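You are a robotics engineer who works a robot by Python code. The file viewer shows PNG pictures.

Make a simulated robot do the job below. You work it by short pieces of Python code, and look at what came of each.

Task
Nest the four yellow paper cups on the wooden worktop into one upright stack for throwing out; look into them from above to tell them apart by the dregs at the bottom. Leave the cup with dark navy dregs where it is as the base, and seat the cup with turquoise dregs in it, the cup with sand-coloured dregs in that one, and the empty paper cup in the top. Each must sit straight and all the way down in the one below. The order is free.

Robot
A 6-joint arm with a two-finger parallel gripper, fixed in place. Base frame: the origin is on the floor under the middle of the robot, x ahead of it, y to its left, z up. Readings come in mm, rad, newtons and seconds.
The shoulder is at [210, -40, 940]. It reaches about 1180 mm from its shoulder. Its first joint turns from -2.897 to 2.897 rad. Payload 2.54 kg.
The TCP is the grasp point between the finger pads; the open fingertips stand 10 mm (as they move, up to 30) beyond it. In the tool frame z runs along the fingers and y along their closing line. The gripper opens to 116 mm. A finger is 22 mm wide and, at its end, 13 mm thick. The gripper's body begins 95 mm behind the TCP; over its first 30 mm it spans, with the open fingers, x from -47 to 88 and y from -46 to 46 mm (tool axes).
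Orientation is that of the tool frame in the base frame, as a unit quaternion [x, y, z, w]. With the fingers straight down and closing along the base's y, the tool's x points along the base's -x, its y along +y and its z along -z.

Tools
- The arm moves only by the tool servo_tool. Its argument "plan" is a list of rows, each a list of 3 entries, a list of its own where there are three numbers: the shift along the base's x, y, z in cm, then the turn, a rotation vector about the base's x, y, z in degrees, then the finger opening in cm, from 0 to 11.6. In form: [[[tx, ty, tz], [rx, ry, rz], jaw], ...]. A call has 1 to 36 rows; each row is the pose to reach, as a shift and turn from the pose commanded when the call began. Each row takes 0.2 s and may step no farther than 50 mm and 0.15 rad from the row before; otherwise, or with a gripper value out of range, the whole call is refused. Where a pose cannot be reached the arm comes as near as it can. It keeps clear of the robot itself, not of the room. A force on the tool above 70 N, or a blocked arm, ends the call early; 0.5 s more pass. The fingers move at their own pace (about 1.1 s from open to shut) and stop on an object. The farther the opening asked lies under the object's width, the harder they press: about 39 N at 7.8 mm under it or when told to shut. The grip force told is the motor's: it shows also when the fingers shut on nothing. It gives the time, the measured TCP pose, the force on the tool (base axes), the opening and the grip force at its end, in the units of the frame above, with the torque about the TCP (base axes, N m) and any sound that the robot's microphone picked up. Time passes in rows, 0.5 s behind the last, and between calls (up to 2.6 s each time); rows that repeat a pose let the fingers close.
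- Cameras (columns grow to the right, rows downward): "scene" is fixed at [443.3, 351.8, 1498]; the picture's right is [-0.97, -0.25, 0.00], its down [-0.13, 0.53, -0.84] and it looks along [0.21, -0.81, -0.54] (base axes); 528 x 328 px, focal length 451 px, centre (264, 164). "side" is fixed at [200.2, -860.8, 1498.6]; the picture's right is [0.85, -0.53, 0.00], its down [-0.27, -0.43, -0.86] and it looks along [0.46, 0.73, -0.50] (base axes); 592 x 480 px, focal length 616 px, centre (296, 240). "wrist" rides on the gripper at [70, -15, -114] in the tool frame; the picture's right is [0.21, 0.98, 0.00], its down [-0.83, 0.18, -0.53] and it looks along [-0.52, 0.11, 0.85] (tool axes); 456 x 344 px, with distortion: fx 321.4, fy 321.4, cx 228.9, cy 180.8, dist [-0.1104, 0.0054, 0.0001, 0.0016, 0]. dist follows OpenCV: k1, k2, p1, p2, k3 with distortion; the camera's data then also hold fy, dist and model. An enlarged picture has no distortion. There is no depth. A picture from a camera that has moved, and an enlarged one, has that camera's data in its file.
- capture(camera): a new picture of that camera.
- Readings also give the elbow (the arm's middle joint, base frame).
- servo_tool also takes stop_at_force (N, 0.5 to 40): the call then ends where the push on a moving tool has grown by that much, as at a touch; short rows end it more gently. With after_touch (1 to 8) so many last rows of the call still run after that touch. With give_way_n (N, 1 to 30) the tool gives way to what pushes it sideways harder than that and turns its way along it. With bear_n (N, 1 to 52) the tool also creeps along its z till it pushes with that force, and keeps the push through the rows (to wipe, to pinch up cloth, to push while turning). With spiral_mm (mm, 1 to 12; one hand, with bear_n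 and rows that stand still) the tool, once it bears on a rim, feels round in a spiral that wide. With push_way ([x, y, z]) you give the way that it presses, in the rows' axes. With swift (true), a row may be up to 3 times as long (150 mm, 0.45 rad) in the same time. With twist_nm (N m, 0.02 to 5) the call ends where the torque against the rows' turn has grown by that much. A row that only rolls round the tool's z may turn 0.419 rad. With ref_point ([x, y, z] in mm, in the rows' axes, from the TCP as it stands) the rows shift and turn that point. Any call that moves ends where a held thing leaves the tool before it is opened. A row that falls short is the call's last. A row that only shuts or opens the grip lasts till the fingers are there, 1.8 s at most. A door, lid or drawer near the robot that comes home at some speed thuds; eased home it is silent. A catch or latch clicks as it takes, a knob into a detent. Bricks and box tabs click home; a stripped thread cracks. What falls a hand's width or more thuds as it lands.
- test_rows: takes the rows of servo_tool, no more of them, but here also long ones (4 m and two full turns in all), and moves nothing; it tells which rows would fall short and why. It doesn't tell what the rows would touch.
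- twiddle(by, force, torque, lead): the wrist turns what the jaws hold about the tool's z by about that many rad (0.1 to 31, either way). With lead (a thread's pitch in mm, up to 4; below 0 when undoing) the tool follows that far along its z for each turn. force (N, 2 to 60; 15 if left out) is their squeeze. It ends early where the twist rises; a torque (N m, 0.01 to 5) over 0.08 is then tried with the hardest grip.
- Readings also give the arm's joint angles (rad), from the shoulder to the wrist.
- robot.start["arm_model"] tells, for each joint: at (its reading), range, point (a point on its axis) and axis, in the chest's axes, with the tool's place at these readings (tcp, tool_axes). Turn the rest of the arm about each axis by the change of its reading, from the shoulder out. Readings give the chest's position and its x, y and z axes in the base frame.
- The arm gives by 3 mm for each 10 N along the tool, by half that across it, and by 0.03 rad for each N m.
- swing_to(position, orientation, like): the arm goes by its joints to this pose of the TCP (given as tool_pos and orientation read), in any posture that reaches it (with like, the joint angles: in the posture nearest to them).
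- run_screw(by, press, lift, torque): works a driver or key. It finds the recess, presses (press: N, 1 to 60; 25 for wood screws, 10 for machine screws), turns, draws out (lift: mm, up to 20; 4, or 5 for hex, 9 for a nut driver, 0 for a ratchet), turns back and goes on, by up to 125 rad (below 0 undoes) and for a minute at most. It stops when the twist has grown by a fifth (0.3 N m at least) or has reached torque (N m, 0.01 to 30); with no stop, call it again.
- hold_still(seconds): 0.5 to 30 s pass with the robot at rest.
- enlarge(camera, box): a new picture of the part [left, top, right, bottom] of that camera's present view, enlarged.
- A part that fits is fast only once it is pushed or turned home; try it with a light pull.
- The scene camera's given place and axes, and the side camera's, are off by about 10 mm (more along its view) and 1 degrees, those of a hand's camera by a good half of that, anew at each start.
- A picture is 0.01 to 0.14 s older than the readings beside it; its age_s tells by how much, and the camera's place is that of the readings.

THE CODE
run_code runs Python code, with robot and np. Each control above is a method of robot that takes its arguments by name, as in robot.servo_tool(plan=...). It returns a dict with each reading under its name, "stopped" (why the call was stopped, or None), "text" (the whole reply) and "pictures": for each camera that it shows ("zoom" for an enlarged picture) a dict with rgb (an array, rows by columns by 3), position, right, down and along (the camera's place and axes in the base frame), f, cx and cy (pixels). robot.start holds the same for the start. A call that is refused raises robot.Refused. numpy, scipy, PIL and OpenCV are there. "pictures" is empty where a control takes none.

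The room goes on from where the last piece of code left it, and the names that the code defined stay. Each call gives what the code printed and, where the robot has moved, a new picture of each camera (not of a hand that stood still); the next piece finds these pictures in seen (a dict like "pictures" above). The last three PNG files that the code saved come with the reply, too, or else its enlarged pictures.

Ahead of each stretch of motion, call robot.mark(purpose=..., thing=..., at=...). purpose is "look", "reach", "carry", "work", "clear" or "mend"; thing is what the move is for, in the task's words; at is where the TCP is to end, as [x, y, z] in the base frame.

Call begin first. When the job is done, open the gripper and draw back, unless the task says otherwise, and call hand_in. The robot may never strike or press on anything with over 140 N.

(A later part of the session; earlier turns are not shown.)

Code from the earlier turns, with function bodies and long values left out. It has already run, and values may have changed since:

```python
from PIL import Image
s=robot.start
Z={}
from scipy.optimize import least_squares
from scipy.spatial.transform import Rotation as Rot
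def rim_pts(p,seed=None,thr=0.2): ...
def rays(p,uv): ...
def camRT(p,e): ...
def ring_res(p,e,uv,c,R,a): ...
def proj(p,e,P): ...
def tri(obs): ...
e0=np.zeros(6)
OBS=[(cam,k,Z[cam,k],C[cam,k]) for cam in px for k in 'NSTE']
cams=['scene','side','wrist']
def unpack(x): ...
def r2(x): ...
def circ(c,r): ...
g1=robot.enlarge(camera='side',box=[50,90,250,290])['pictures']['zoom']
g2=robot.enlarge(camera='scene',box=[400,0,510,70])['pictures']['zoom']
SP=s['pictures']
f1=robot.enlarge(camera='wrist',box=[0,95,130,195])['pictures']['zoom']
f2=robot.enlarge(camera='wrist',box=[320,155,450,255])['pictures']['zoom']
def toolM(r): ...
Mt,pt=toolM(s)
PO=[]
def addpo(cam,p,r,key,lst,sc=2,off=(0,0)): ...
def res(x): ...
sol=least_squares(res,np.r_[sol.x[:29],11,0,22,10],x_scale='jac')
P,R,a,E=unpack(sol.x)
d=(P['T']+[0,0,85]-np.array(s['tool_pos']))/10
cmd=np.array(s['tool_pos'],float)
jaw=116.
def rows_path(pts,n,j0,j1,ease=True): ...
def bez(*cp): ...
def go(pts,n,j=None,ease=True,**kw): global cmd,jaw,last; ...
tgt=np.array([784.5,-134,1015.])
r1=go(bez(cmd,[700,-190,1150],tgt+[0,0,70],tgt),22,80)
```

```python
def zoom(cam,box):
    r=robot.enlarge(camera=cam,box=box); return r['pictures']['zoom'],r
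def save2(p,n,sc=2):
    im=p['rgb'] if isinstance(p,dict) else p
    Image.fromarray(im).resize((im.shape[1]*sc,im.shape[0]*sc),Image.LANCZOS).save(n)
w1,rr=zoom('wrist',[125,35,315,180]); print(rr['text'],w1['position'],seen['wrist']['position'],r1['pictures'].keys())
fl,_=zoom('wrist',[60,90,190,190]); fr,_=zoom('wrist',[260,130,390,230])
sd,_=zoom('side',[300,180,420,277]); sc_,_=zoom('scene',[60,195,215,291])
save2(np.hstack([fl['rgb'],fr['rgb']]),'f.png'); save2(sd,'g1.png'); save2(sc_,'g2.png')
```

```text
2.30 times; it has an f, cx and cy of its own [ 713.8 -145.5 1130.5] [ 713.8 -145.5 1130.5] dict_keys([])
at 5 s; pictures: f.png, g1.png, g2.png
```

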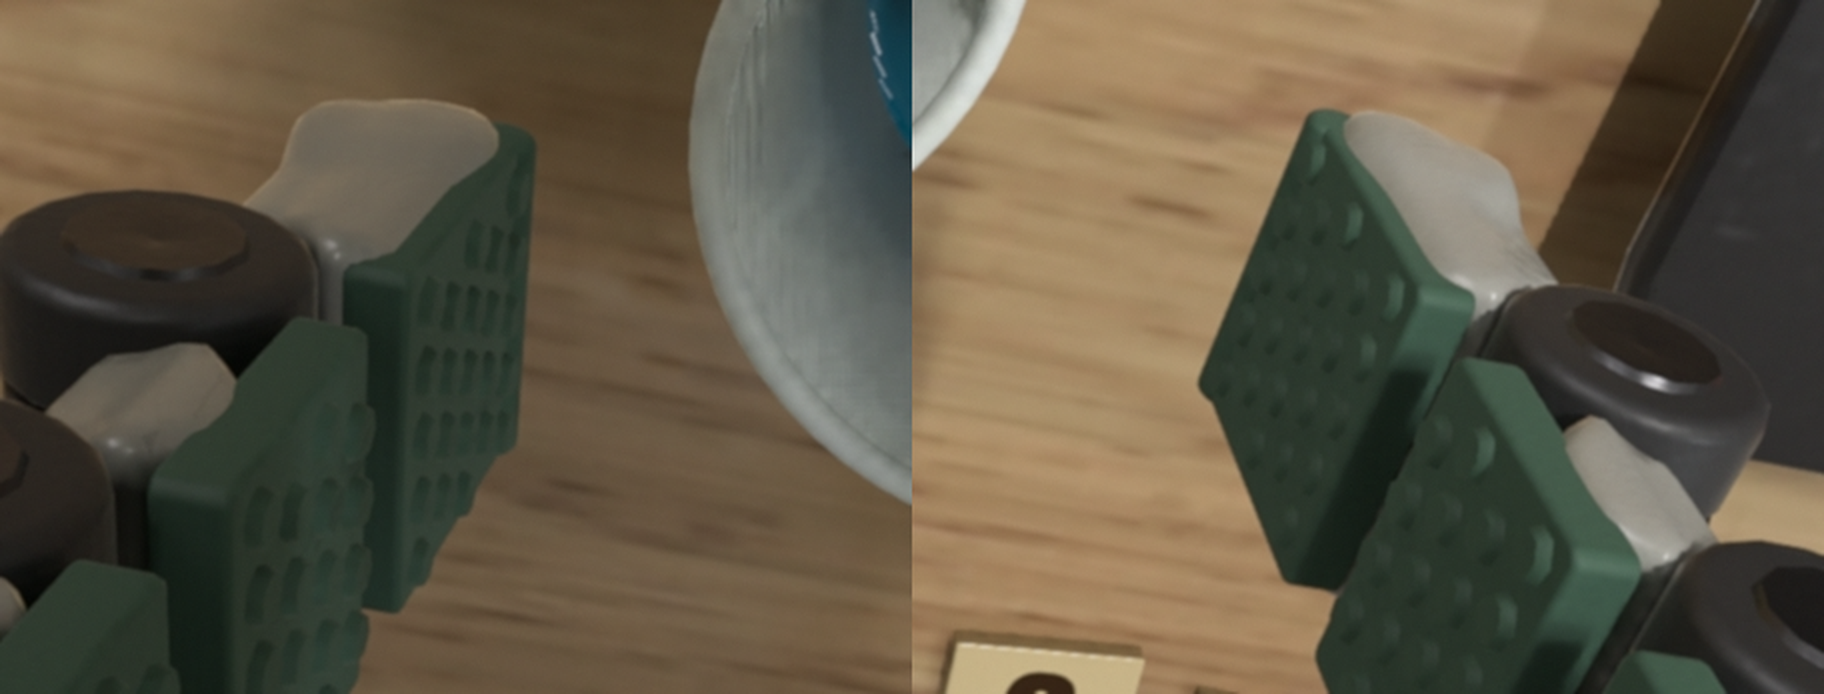

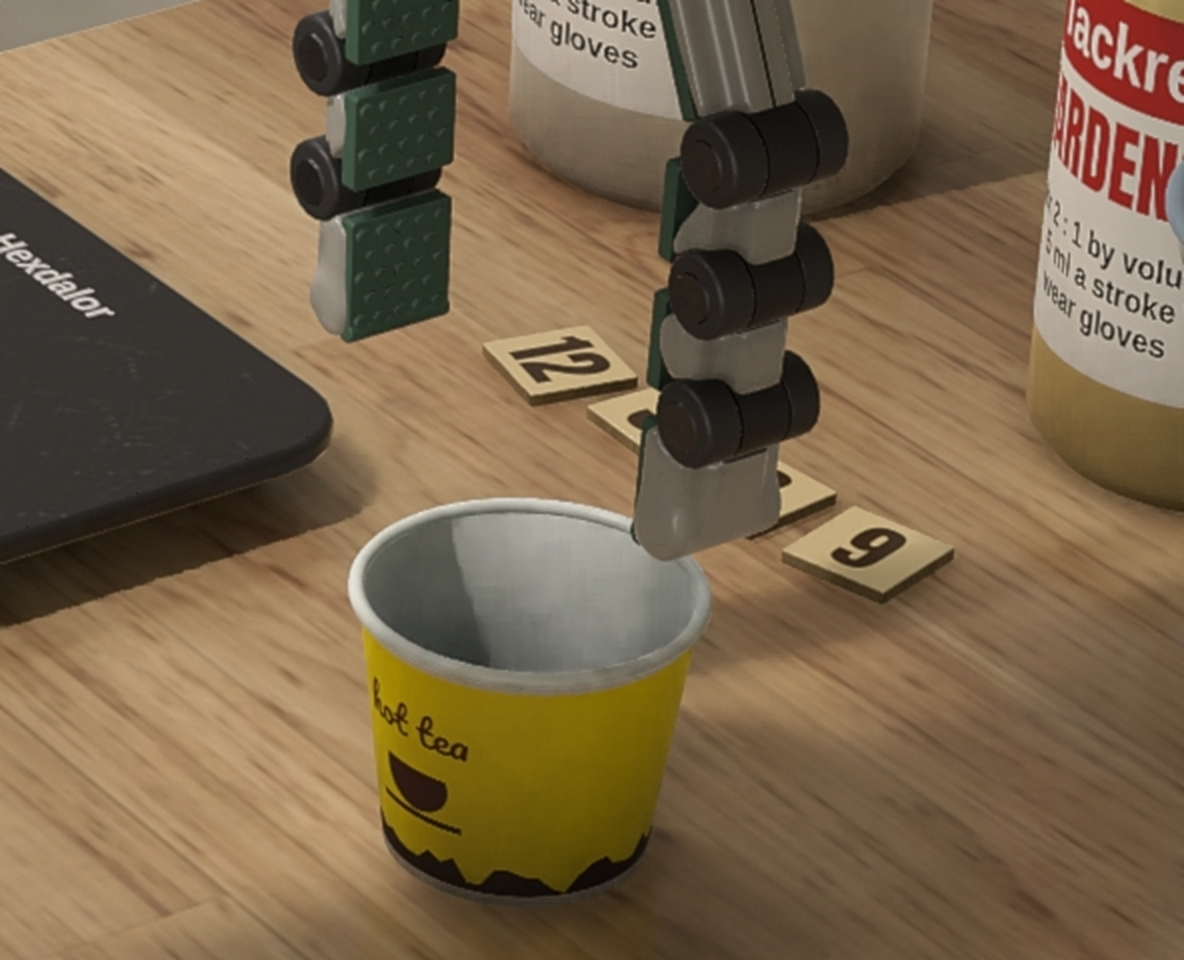

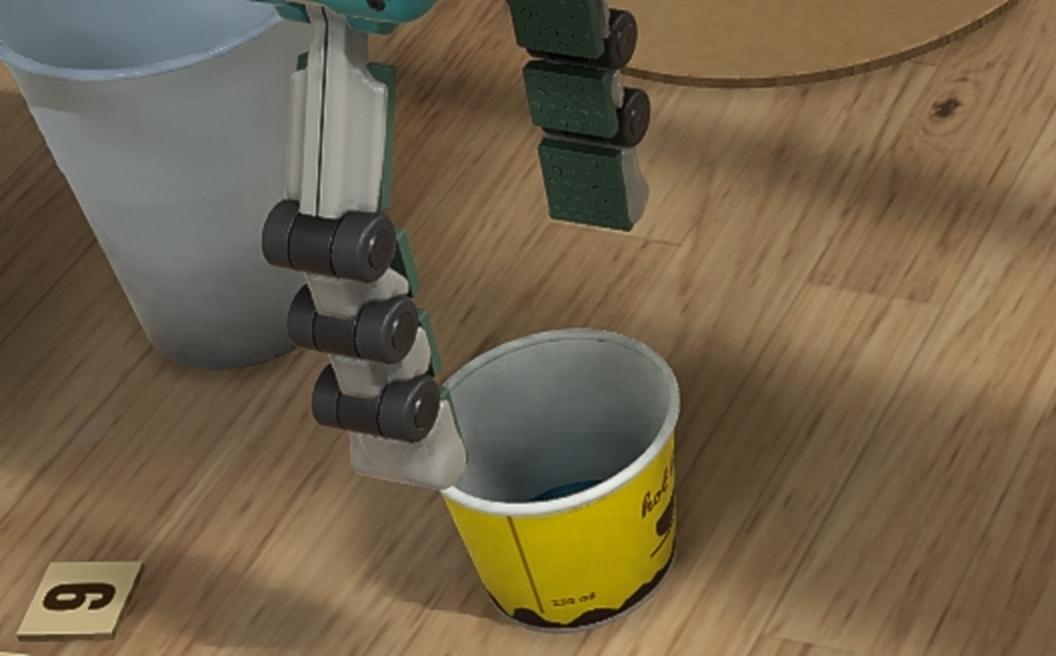

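```python
addpo('wrist',fl,r1,1,[((-1,-1,0),(516,450)),((1,-1,0),(536,138)),((1,-1,1),(408,272)),((-1,-1,1),(402,610))])
addpo('wrist',fr,r1,1,[((-1,1,0),(1198,385)),((1,1,0),(1312,110)),((1,1,1),(1422,285)),((-1,1,1),(1286,581))],off=(912,0))
addpo('side',sd,r1,1,[((-1,1,0),(450,313)),((1,1,0),(352,341)),((-1,1,1),(451,195)),((1,1,1),(352,221))])
addpo('scene',sc_,r1,1,[((-1,-1,0),(551,220)),((1,-1,0),(630,231)),((-1,-1,1),(538,143)),((1,-1,1),(620,153))])
c=rim_pts(w1,(228,260),thr=0.22)
im=w1['rgb'].copy()
for q in c: im[int(q[1]),int(q[0])]=(255,0,0)
save2(im,'o.png')
OBS.append(('wrist','T',w1,c))
sol=least_squares(res,np.r_[sol.x[:33],22],x_scale='jac'); P,R,a,E=unpack(sol.x)
print(P,R,a,E,sol.cost,sol.x[29:]); print(np.sqrt(np.diag(np.linalg.inv(sol.jac.T@sol.jac)))[:11]); print(sol.fun[-2*len(PO):])
for cam,k,p,c in OBS: 
    r=ring_res(p,E[cam],c,P[k],R,a); print(cam,k,r.mean().round(2),r.std().round(2))
```

```text
{'N': array([ 606.459, -283.463,  960.785]), 'S': array([ 610.79 , -150.353,  960.785]), 'T': array([ 782.894, -135.289,  960.785]), 'E': array([ 644.862, -525.344,  960.785])} 30.408835042035033 1.1932181601463314 {'scene': array([ 9.819, -2.388,  0.884,  0.002, -0.012,  0.011]), 'side': array([ 0.429, -0.541,  7.15 , -0.002,  0.007, -0.004]), 'wrist': array([-0.631,  1.143, 13.914, -0.005,  0.008, -0.   ])} 59.13568151154956 [10.795  0.396 23.098  9.514 23.053]
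[0.265 0.271 0.283 0.285 0.272 0.175 0.533 0.403 1.038 0.203 0.151]
[-0.072 -1.47  -0.527 -0.133  2.38   1.941  1.827  2.308  1.89  -0.653
  1.331  0.257  0.774 -0.4   -0.92   1.109 -0.291 -0.623 -0.014 -0.396
  0.217  0.875 -0.211  1.171 -0.199  0.178  0.343  1.295 -2.276 -2.876
 -2.174 -1.985  0.712  0.907 -0.34   1.869  0.105 -1.463  0.021 -1.016
 -1.433  0.501 -2.076  0.823 -0.767 -0.757 -0.894 -0.389  0.418 -0.318
  0.275  0.312  0.509 -1.719  0.238 -1.006 -0.217  0.176 -1.051  1.102]
scene N 0.04 0.15
scene S 0.03 0.11
scene T 0.01 0.15
scene E 0.0 0.15
side N -0.01 0.12
side S -0.08 0.12
side T -0.1 0.13
side E -0.07 0.09
wrist N 0.04 0.13
wrist S 0.06 0.12
wrist T 0.08 0.15
wrist E -0.08 0.12
wrist T 0.09 0.08
at 5 s; pictures: o.png
```

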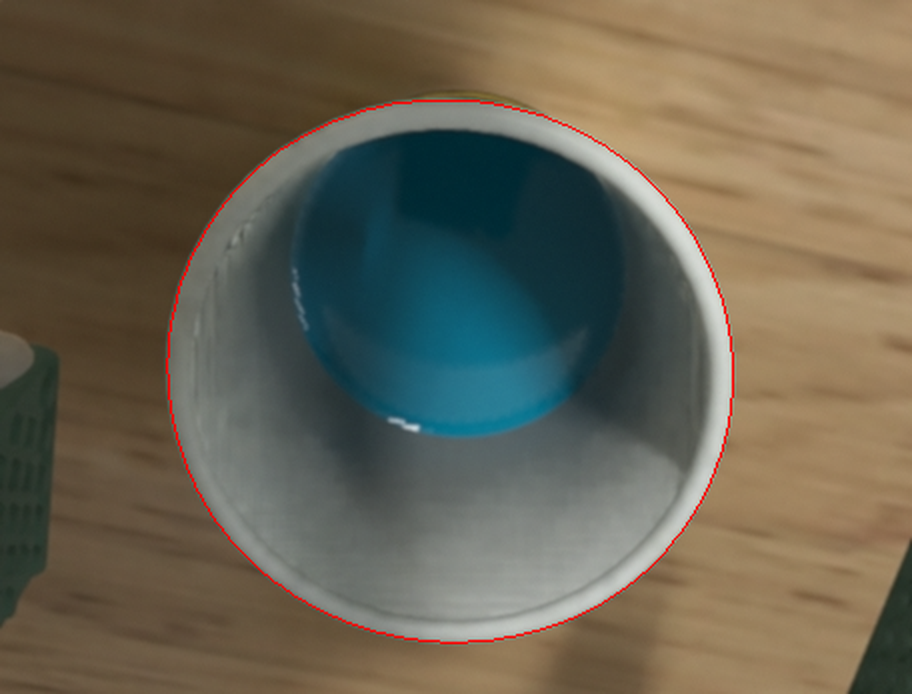

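```python
s2=least_squares(r2,[55,23]); Hc,Rb=s2.x; print(Hc,Rb,'table',P['T'][2]-Hc)
def lvl(p,e,uv,k):
    f=lambda x: ring_res(p,e,uv,P[k]-[0,0,x[0]],(29.4-(29.4-Rb)*x[0]/Hc)-0.4,0)
    o=least_squares(f,[44]); return Hc-o.x,o.fun
print(lvl(w1,E['wrist'],np.array([(460,437),(294,270),(624,260),(350,390),(570,390)])/2,'T'))
print(lvl(Z['side','E'],E['side'],[(300,260),(338,278)],'E'))
print(lvl(Z['wrist','E'],E['wrist'],[(250,165),(220,152)],'E'))
print(lvl(Z['wrist','N'],E['wrist'],[(210,166),(255,152),(172,158)],'N'))
print(lvl(Z['scene','S'],E['scene'],[(272,171),(222,187),(310,180)],'S'))
print(r1['text'])
```

```text
50.02678150479236 24.208324445945365 table 910.7581685776015
(array([1.676]), array([ 0.917, -1.044, -0.675, -0.166, -0.014]))
(array([2.246]), array([-0.164,  0.172]))
(array([3.087]), array([ 0.111, -0.114]))
(array([3.878]), array([ 0.096,  0.343, -0.48 ]))
(array([3.547]), array([ 0.343, -0.185, -0.19 ]))
time_s: 5.5
tool_pos: [784.3, -132.0, 1016.4]
orientation: [0.0, 1.0, 0.0, 0.0]
ft_force: [0.1, 0.3, 0.4]
ft_torque: [-0.02, 0.03, 0.0]
gripper_width: 79.8
grasp_force: 0.0
joint angles: [0.159, 0.23, 0.0, 1.857, 0.0, 1.571, -0.157]
elbow: [311.3, -55.1, 1372.3]
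joints allow a turn about the tool's z of: [3.142, -2.793]
chest position: [210.9, -0.6, 939.4]
chest axes: [[1.0, 0.0, -0.0008], [0.0, 1.0, 0.0005], [0.0008, -0.0005, 1.0]]
at 5 s; pictures: none, as the robot has not moved
```

```python
want=np.array([782.9,-135.3,983.3])
r2_=go([cmd,cmd+want-np.array([784.5,-132.3,1016.2])],5,73)
w2,_=zoom('wrist',[95,50,345,240]); save2(w2,'o.png',3)
sd2,_=zoom('side',[300,190,410,280]); save2(sd2,'g1.png')
print(w2['position'])
```

```text
time_s: 6.7
tool_pos: [782.0, -135.9, 983.7]
orientation: [0.0, 1.0, 0.0, 0.0]
ft_force: [-0.2, 0.4, 0.1]
ft_torque: [0.01, 0.01, 0.0]
gripper_width: 73.0
grasp_force: 0.2
 stopped: None | cmd [ 782.9 -137.   982.1]
[ 709.9 -150.8 1097.4]
at 7 s; pictures: scene, wrist, side, o.png, g1.png
```

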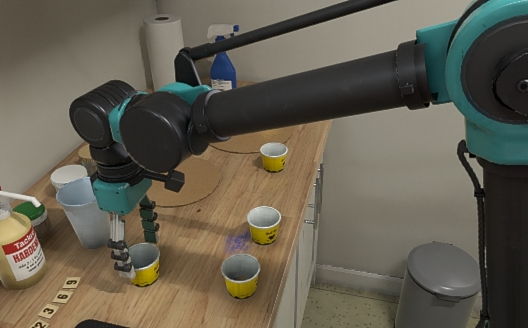

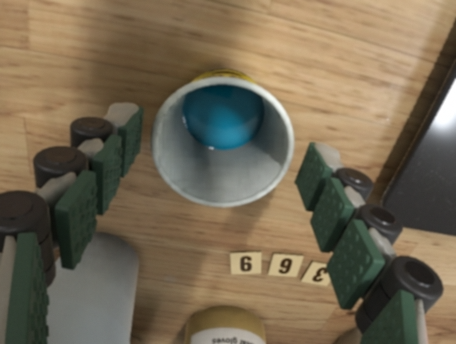

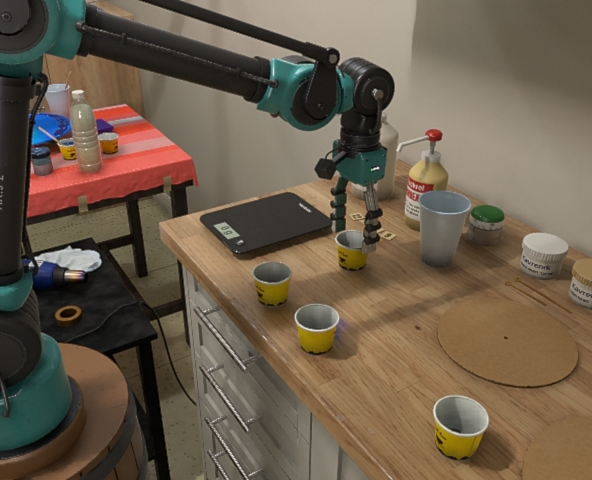

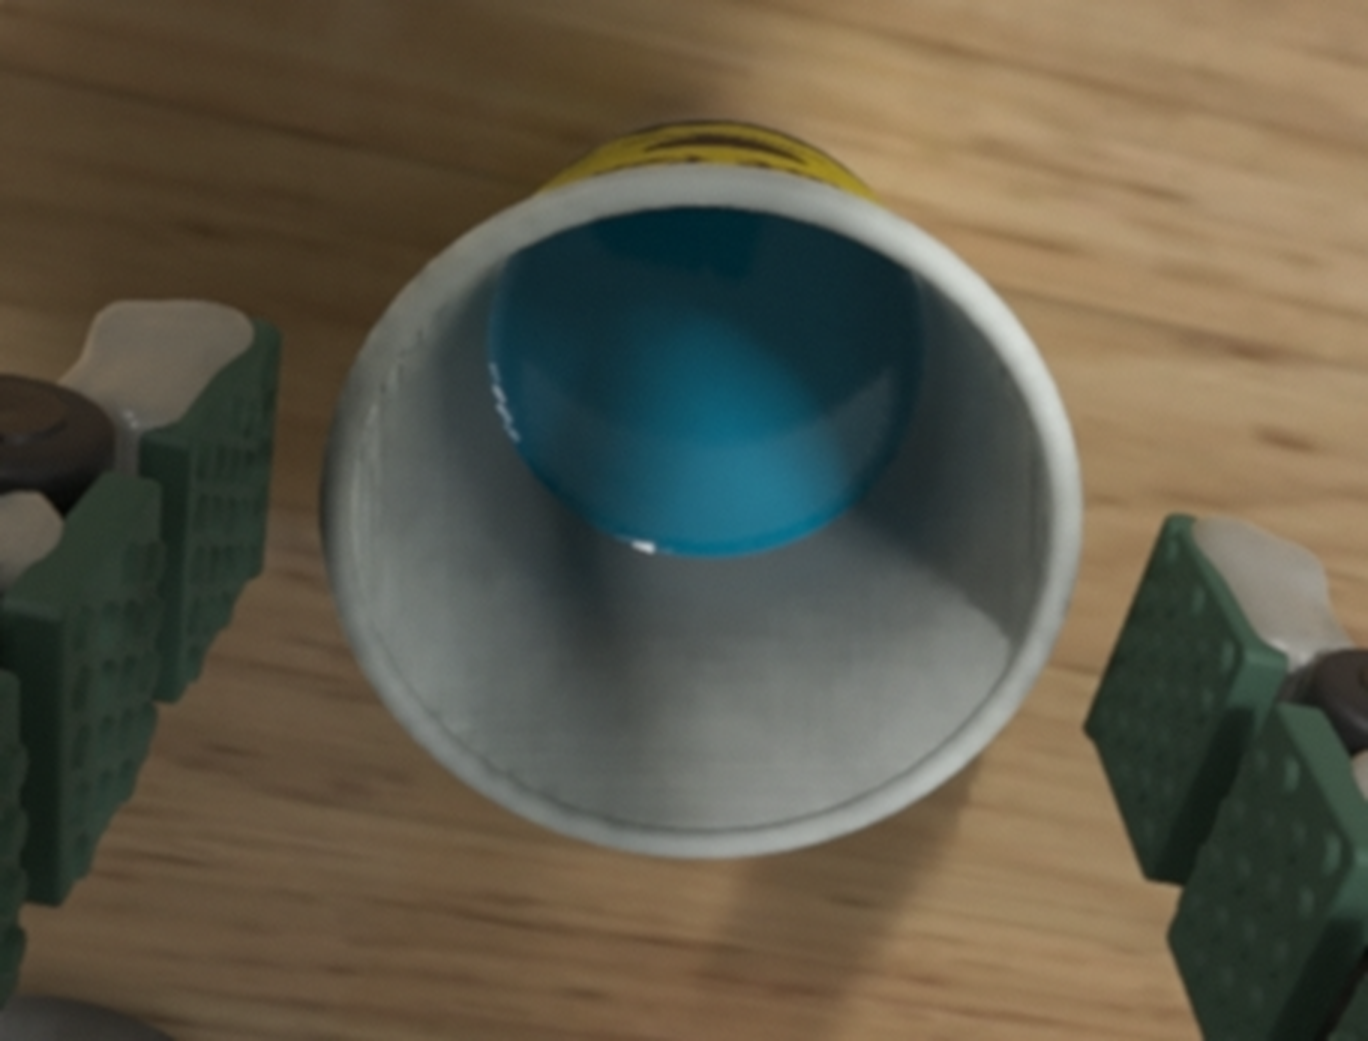

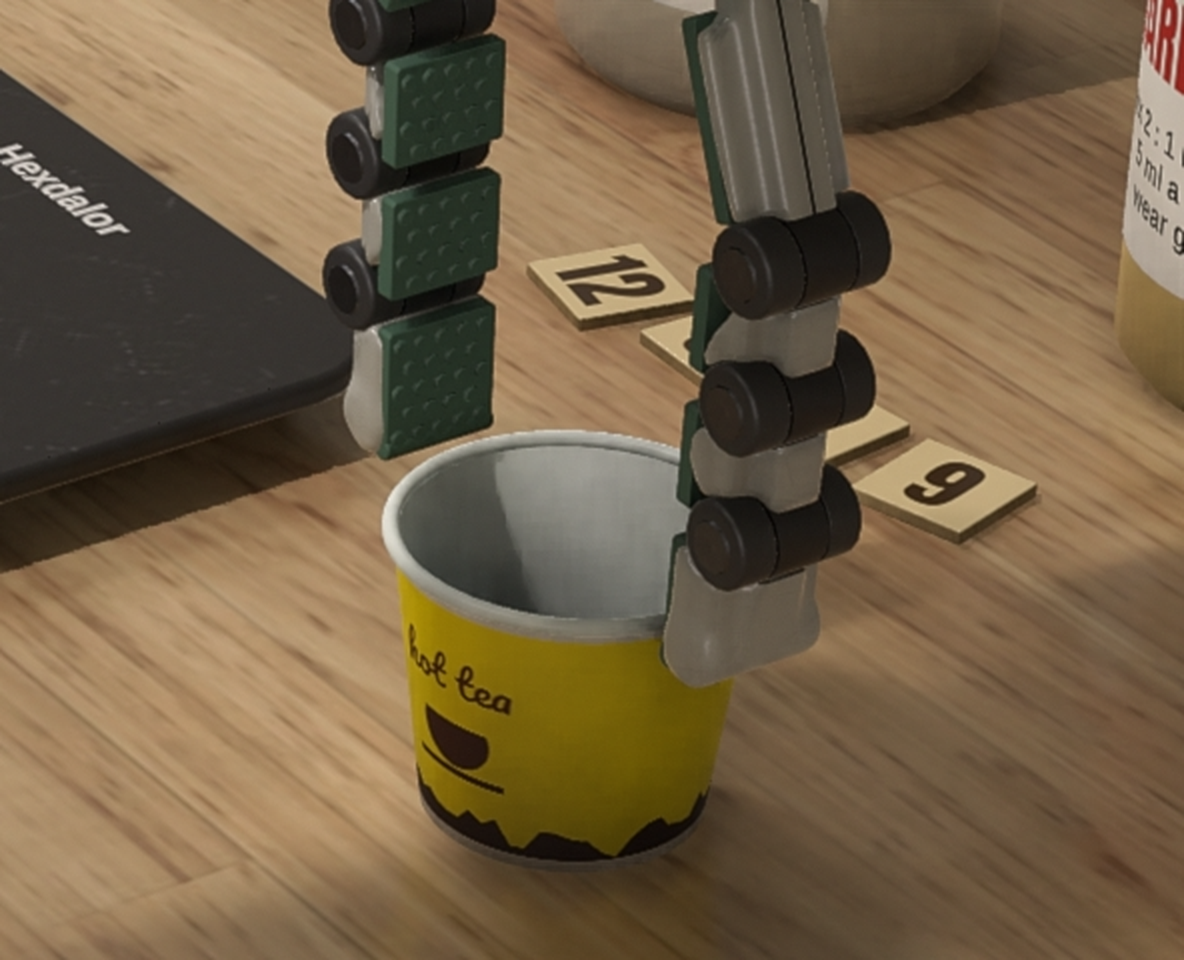

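```python
addpo('wrist',w2,r2_,2,[((-1,-1,0),(262,572)),((1,-1,0),(281,330)),((1,-1,1),(188,435)),((-1,-1,1),(181,700)),((-1,1,0),(1084,728)),((1,1,0),(1169,515)),((1,1,1),(1246,650)),((-1,1,1),(1148,879))],sc=3)
addpo('side',sd2,r2_,2,[((-1,1,0),(494,426)),((1,1,0),(388,459)),((-1,1,1),(495,302)),((1,1,1),(390,332))])
OBS.append(('wrist','T',w2,rim_pts(w2,(228,240),thr=0.22)))
ST=[s,r1,r2_]; STW=[Z['wrist','N'],w1,w2]
Mt,pt=toolM(s); p=STW[0]; Mc0=Mt.T@np.stack([p['right'],p['down'],p['along']],1); oc0=np.array([70.4,-14.6,-114.])
def station_of(p):
    return int(np.argmin([np.linalg.norm(p['position']-w['position']) for w in STW]))
def st_nom(i):
    w=STW[i]; M=np.stack([w['right'],w['down'],w['along']],1)@Mc0.T
    return M,(np.array(ST[i]['tool_pos'])+w['position']-M@oc0)/2
def fixw(p,M,t):
    q=dict(p); A=M@Mc0; q['right'],q['down'],q['along']=A.T; q['position']=t+M@oc0; return q
def res2(x):
    P,R,a,E=unpack(x); r=[]; hw,dg,L=x[29:32]; S=x[32:].reshape(-1,7); TP=[]
    for i in range(len(ST)):
        M,t=st_nom(i); TP.append((Rot.from_rotvec(S[i,4:]).as_matrix()@M,t+S[i,1:4])); r+= [S[i,1:4]/0.6,S[i,4:]/0.002,[(S[i,0]-24)/100]]
    for cam,k,p,c in OBS:
        if cam=='wrist': p=fixw(p,*TP[station_of(p)])
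        c=c[::6]; r.append(ring_res(p,E[cam],c,P[k],R,a)/0.25*np.sqrt(6/len(c)))
    for cam in cams:
        r.append(E[cam]/((0.6 if cam=='wrist' else 1)*np.array([6,6,18,.01,.01,.01])))
    r.append([(a-1.4)/0.5,(hw-11)/1,dg/1,(S[0,0]-10)/1])
    for cam,p,rd,key,(sx,sy,top),uv in PO:
        M,t=TP[key]
        if cam=='wrist': p=fixw(p,M,t)
        Q=t+M@[sx*hw,sy*(rd['gripper_width']/2+dg),S[key,0]-L*top]
        r.append((proj(p,E[cam],Q)[0]-uv)*np.linalg.norm(Q-p['position'])/p['f']/(0.4 if cam=='wrist' else 0.6))
    res2.TP=TP
    return np.concatenate(r)
x=np.r_[sol.x[:32],10,np.zeros(6),23,np.zeros(6),24,np.zeros(6)]
sol2=least_squares(res2,x,x_scale='jac'); P,R,a,E=unpack(sol2.x); res2(sol2.x)
print(P,R,a,E,sol2.cost,sol2.x[29:32],sol2.x[32:].reshape(-1,7)); print(sol2.fun[-2*len(PO):])
M,t=res2.TP[2]; print('cup in tool',M.T@(P['T']-t),t,M)
```

```text
{'N': array([ 605.814, -283.475,  960.512]), 'S': array([ 610.168, -150.354,  960.512]), 'T': array([ 781.862, -135.662,  960.512]), 'E': array([ 644.187, -525.609,  960.512])} 30.504126891178604 1.1105704336664604 {'scene': array([ 9.306, -1.429,  1.77 ,  0.002, -0.011,  0.01 ]), 'side': array([ 1.001, -1.481,  6.361, -0.003,  0.006, -0.003]), 'wrist': array([ 0.657,  2.041, 13.06 ,  0.001,  0.006, -0.   ])} 65.7272846532424 [10.806  0.746 23.374] [[ 9.673  0.128 -0.066  0.259  0.002 -0.002 -0.   ]
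 [23.851 -0.355 -0.614 -0.632  0.001 -0.    -0.001]
 [25.412  0.295  0.706  0.358  0.    -0.    -0.   ]]
[-1.116 -2.207 -1.514 -0.697  0.926  1.091  0.285  1.416  1.336 -1.013
  0.491 -0.138  0.096 -0.844 -1.335  0.838 -0.362 -1.015  0.079 -0.571
  0.105  0.698 -0.41   1.242 -0.536 -0.518  0.443  0.406 -0.949 -2.365
 -0.891 -1.     1.788  1.332  0.75   1.926  1.103 -1.015  0.602 -0.336
 -0.907  0.758 -1.12   0.97  -0.956 -0.594 -1.118  0.054  0.537 -0.302
  0.347  0.7   -0.002 -1.49  -0.273 -0.451 -0.862  0.604 -1.879  1.931
 -1.258 -1.458 -1.066 -0.926  1.823  1.485  0.168  2.18   0.89  -0.787
  0.546 -0.641 -0.619  0.149 -1.599  0.939 -0.976 -0.176 -0.839  0.07
  0.608  0.078  0.149  0.93 ]
cup in tool [-0.329 -0.513 23.455] [ 781.507 -135.213  983.969] [[-1.     0.     0.001]
 [ 0.001  1.     0.003]
 [-0.001  0.003 -1.   ]]
at 7 s; pictures: none, as the robot has not moved
```

```python
r3=go([cmd,cmd+[0,0,1e-6]],1,62)
w3,_=zoom('wrist',[95,50,345,240]); save2(w3,'o.png',3)
sd3,_=zoom('side',[300,190,410,280]); save2(sd3,'g1.png')
```

```text
time_s: 7.7
tool_pos: [782.5, -135.4, 983.7]
orientation: [0.0, 1.0, 0.0, 0.0]
ft_force: [0.0, 0.3, -0.2]
mean force: [-0.21, -0.23, 0.15]
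ft_torque: [0.02, -0.04, 0.0]
gripper_width: 62.0
grasp_force: 0.0
 stopped: None | cmd [ 782.9 -137.   982.1]
at 8 s; pictures: scene, wrist, side, o.png, g1.png
```

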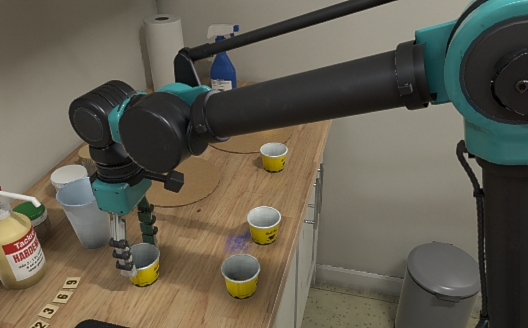

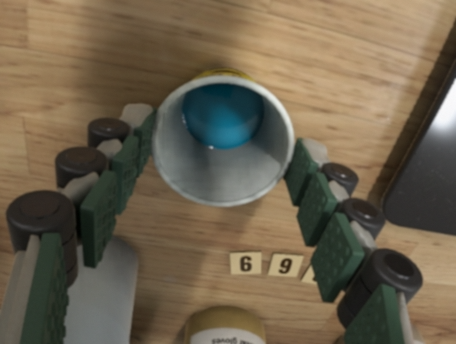

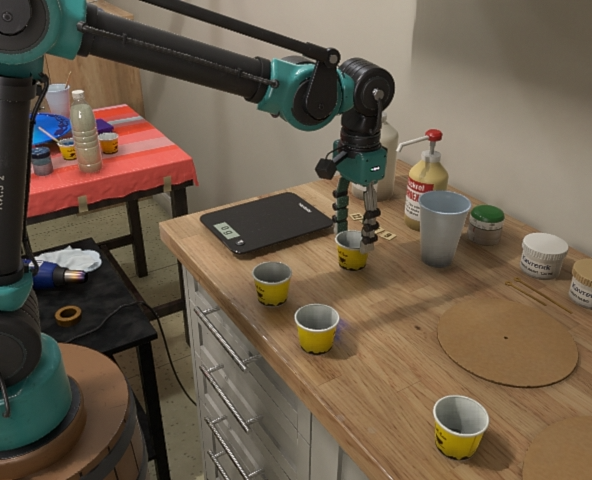

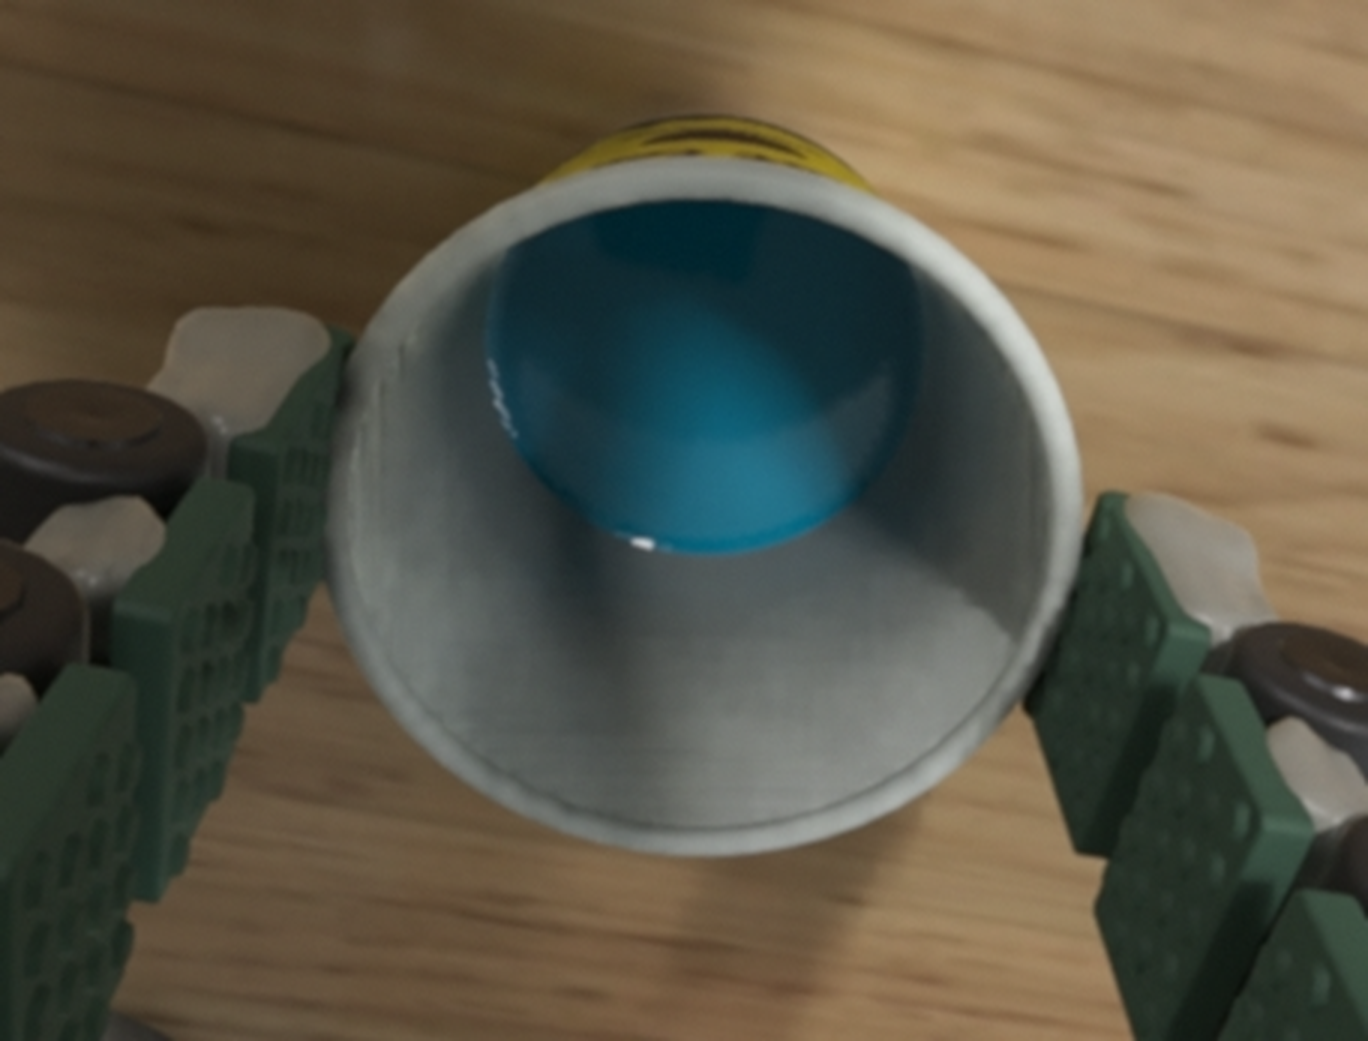

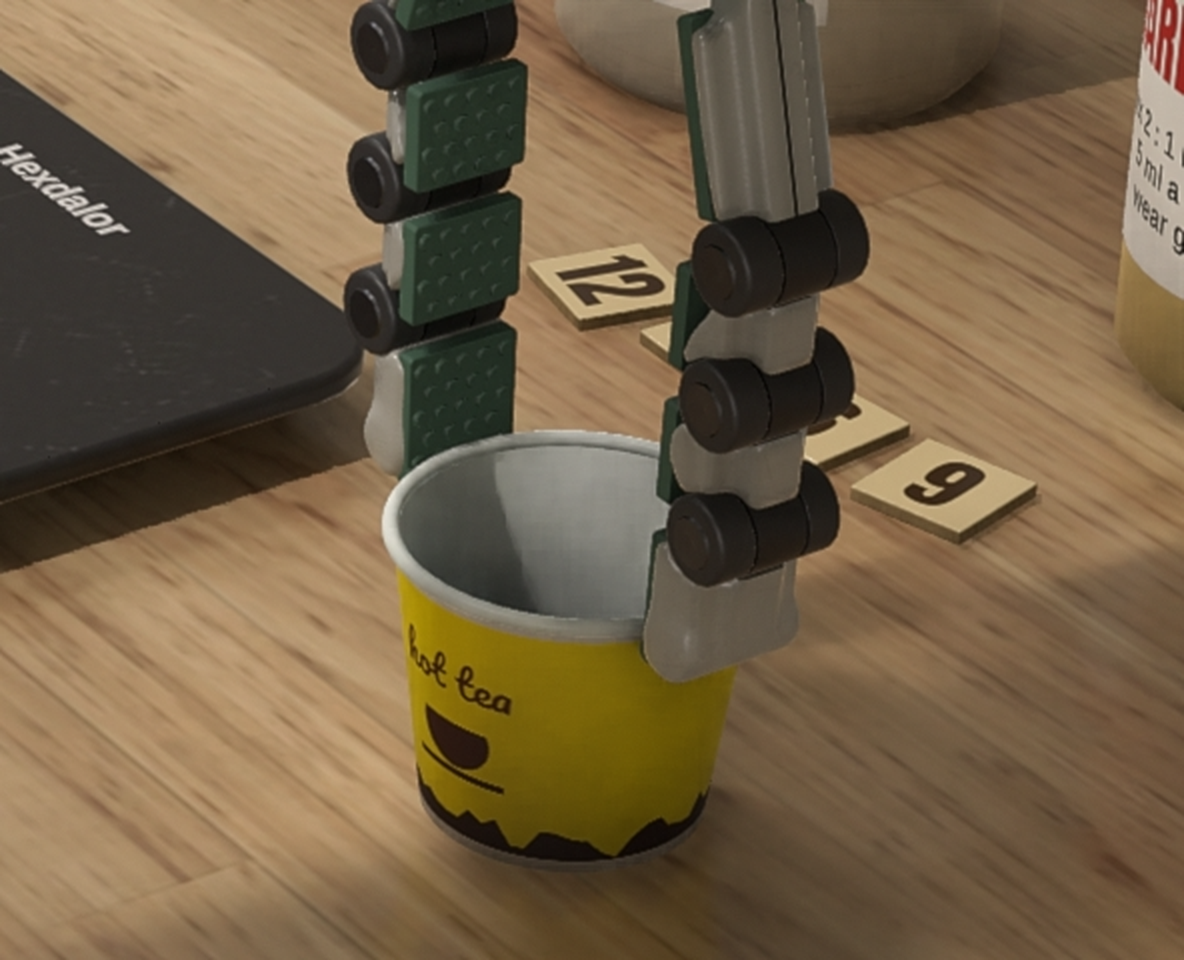

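```python
r3=go([cmd,cmd+[0,0,1e-6]],1,58.95)
w3,_=zoom('wrist',[95,50,345,240]); save2(w3,'o.png',3)
sd3,_=zoom('side',[300,190,410,280]); save2(sd3,'g1.png')
```

```text
time_s: 8.4
tool_pos: [782.7, -135.9, 983.6]
orientation: [0.001, 1.0, 0.0, -0.002]
ft_force: [0.0, -0.8, -0.1]
mean force: [0.13, -0.19, -0.14]
ft_torque: [0.05, 0.03, -0.01]
gripper_width: 59.2
grasp_force: 0.7
 stopped: None | cmd [ 782.9 -137.   982.1]
at 8 s; pictures: scene, wrist, side, o.png, g1.png
```

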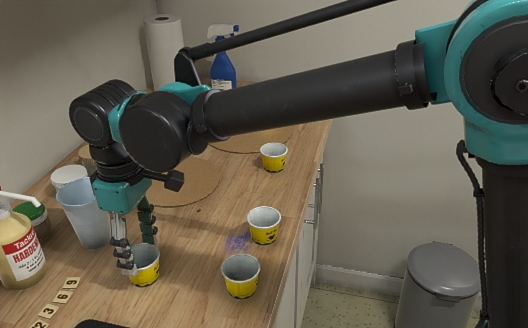

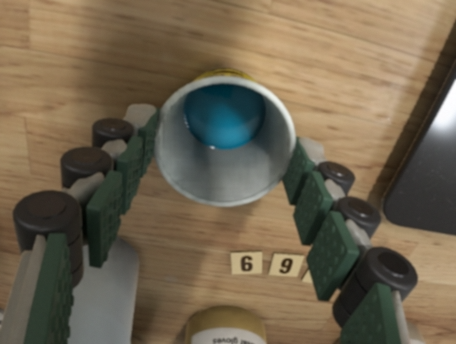

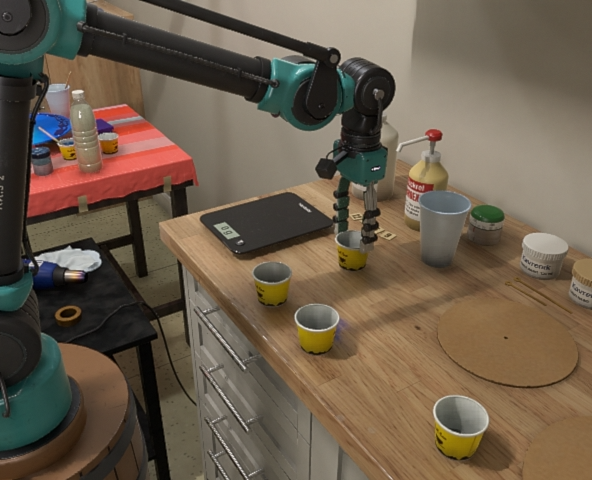

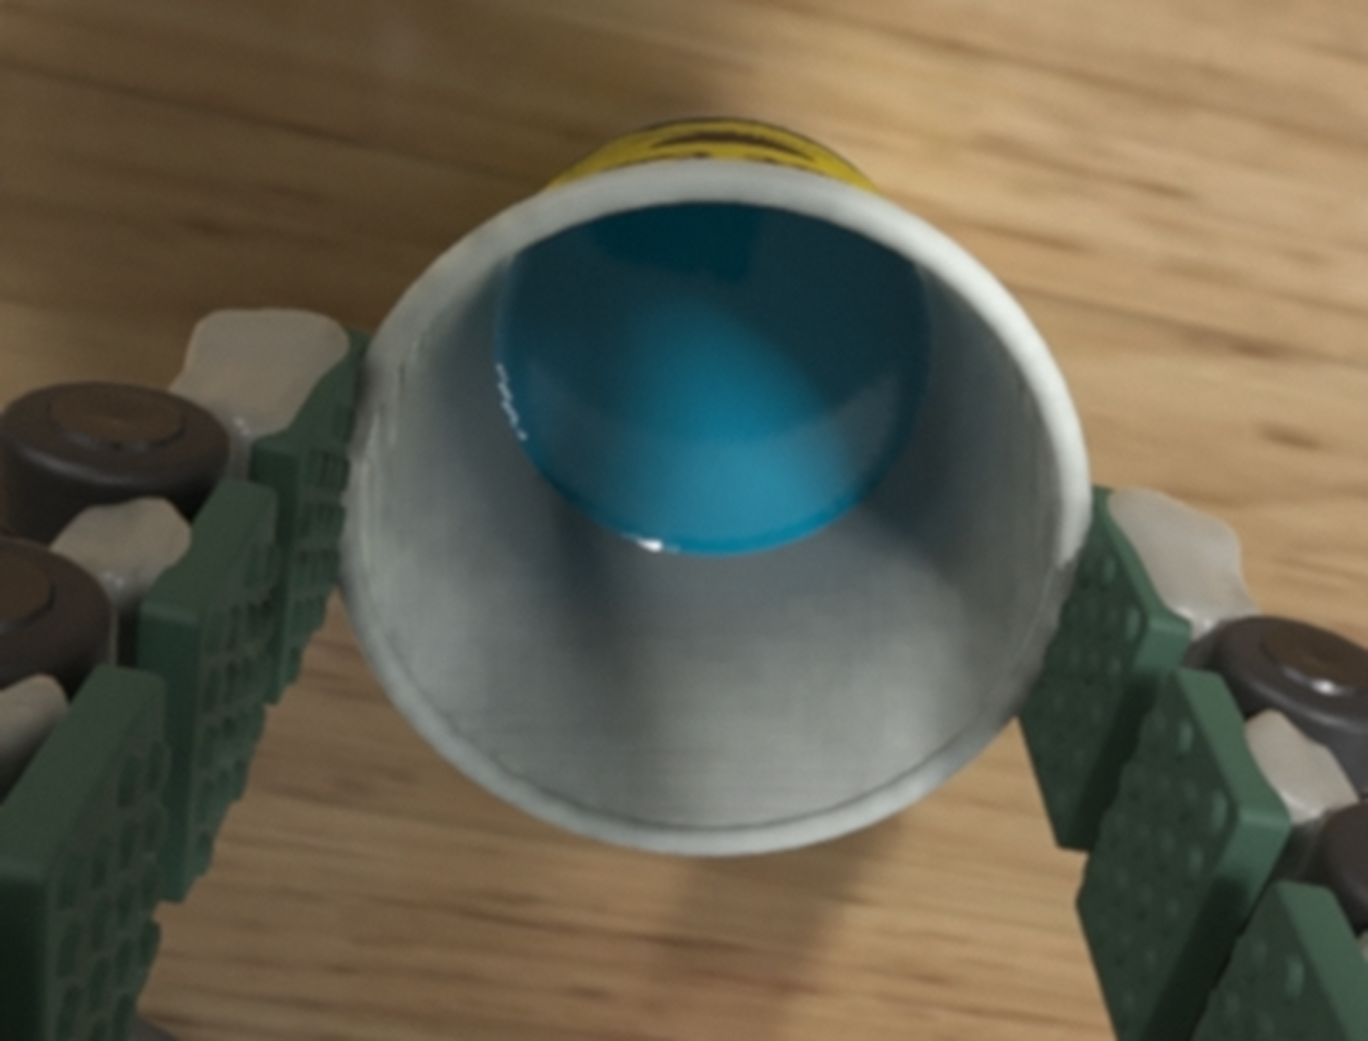

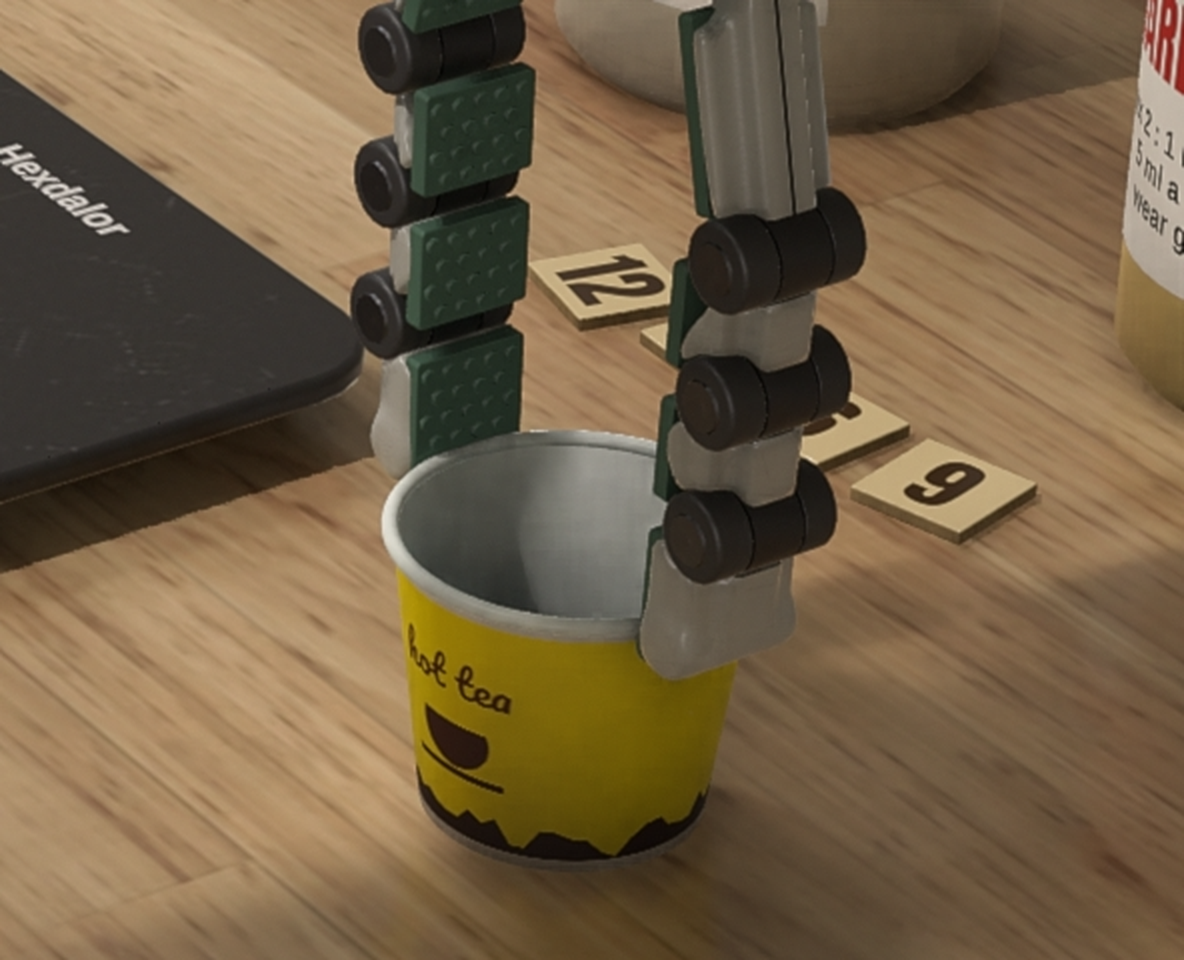

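```python
rc=robot.capture(camera='wrist'); print({k:v for k,v in rc.items() if k!='pictures'})
a1,_=zoom('wrist',[118,105,194,162]); a2,_=zoom('wrist',[252,130,328,187])
save2(np.hstack([a1['rgb'],a2['rgb']]),'f.png')
```

```text
{'stopped': None, 'text': 'taken', 'taken': ''}
at 8 s; pictures: f.png
```

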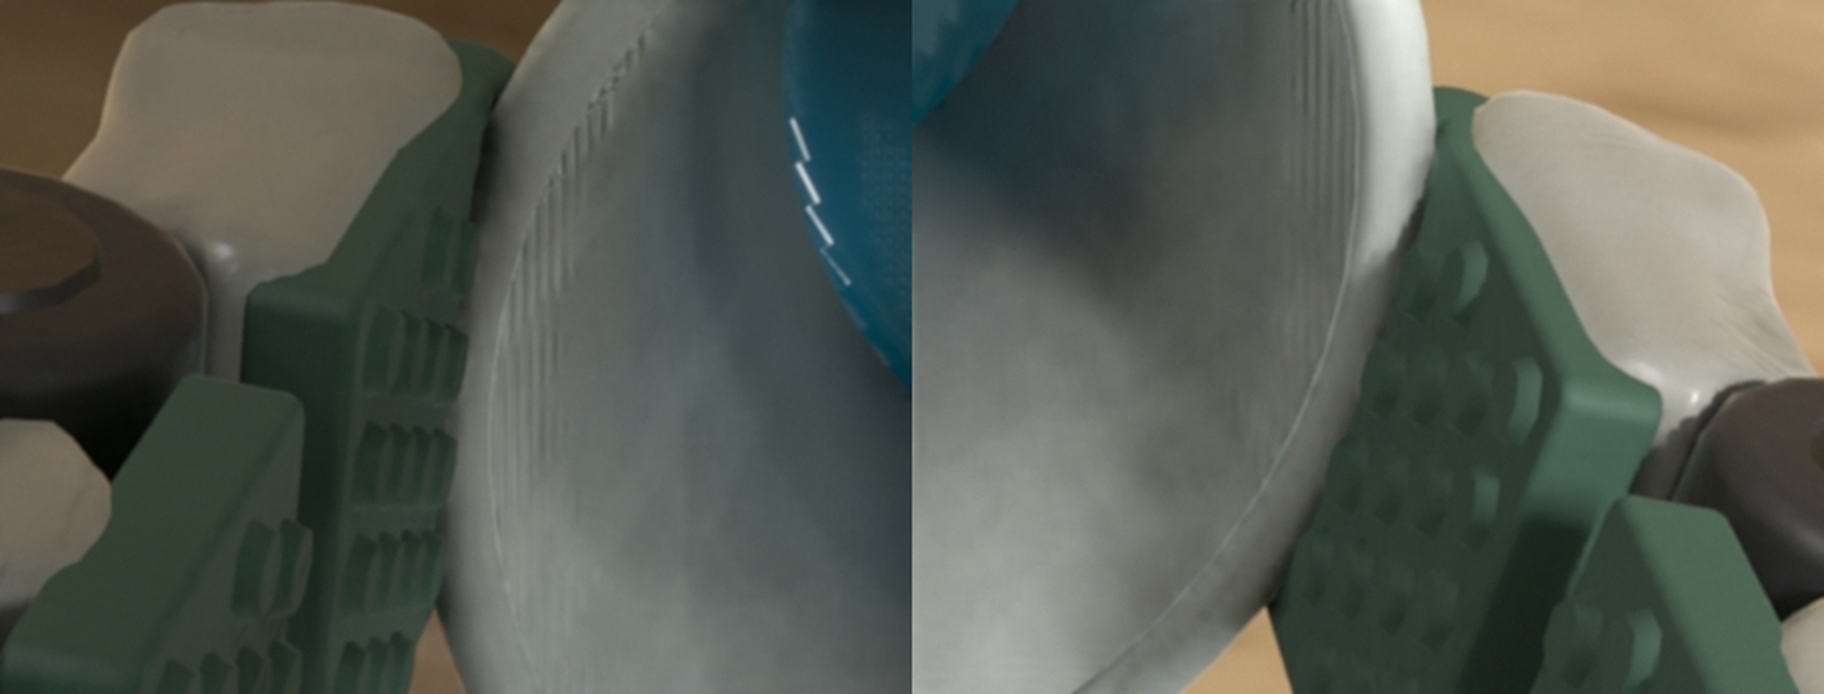

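```python
r3=go([cmd,cmd+[0,0,1e-6]],1,55.95)
w3,_=zoom('wrist',[95,50,345,240]); save2(w3,'o.png',2)
sd3,_=zoom('side',[300,190,410,280]); save2(sd3,'g1.png',1)
```

```text
time_s: 9.0
tool_pos: [782.3, -135.8, 983.8]
orientation: [0.001, 1.0, 0.0, -0.002]
ft_force: [0.2, 0.1, 1.8]
mean force: [0.23, -0.34, 1.34]
ft_torque: [0.0, 0.01, -0.02]
gripper_width: 55.4
grasp_force: 2.5
 stopped: None | cmd [ 782.9 -137.   982.1]
at 9 s; pictures: scene, wrist, side, o.png, g1.png
```

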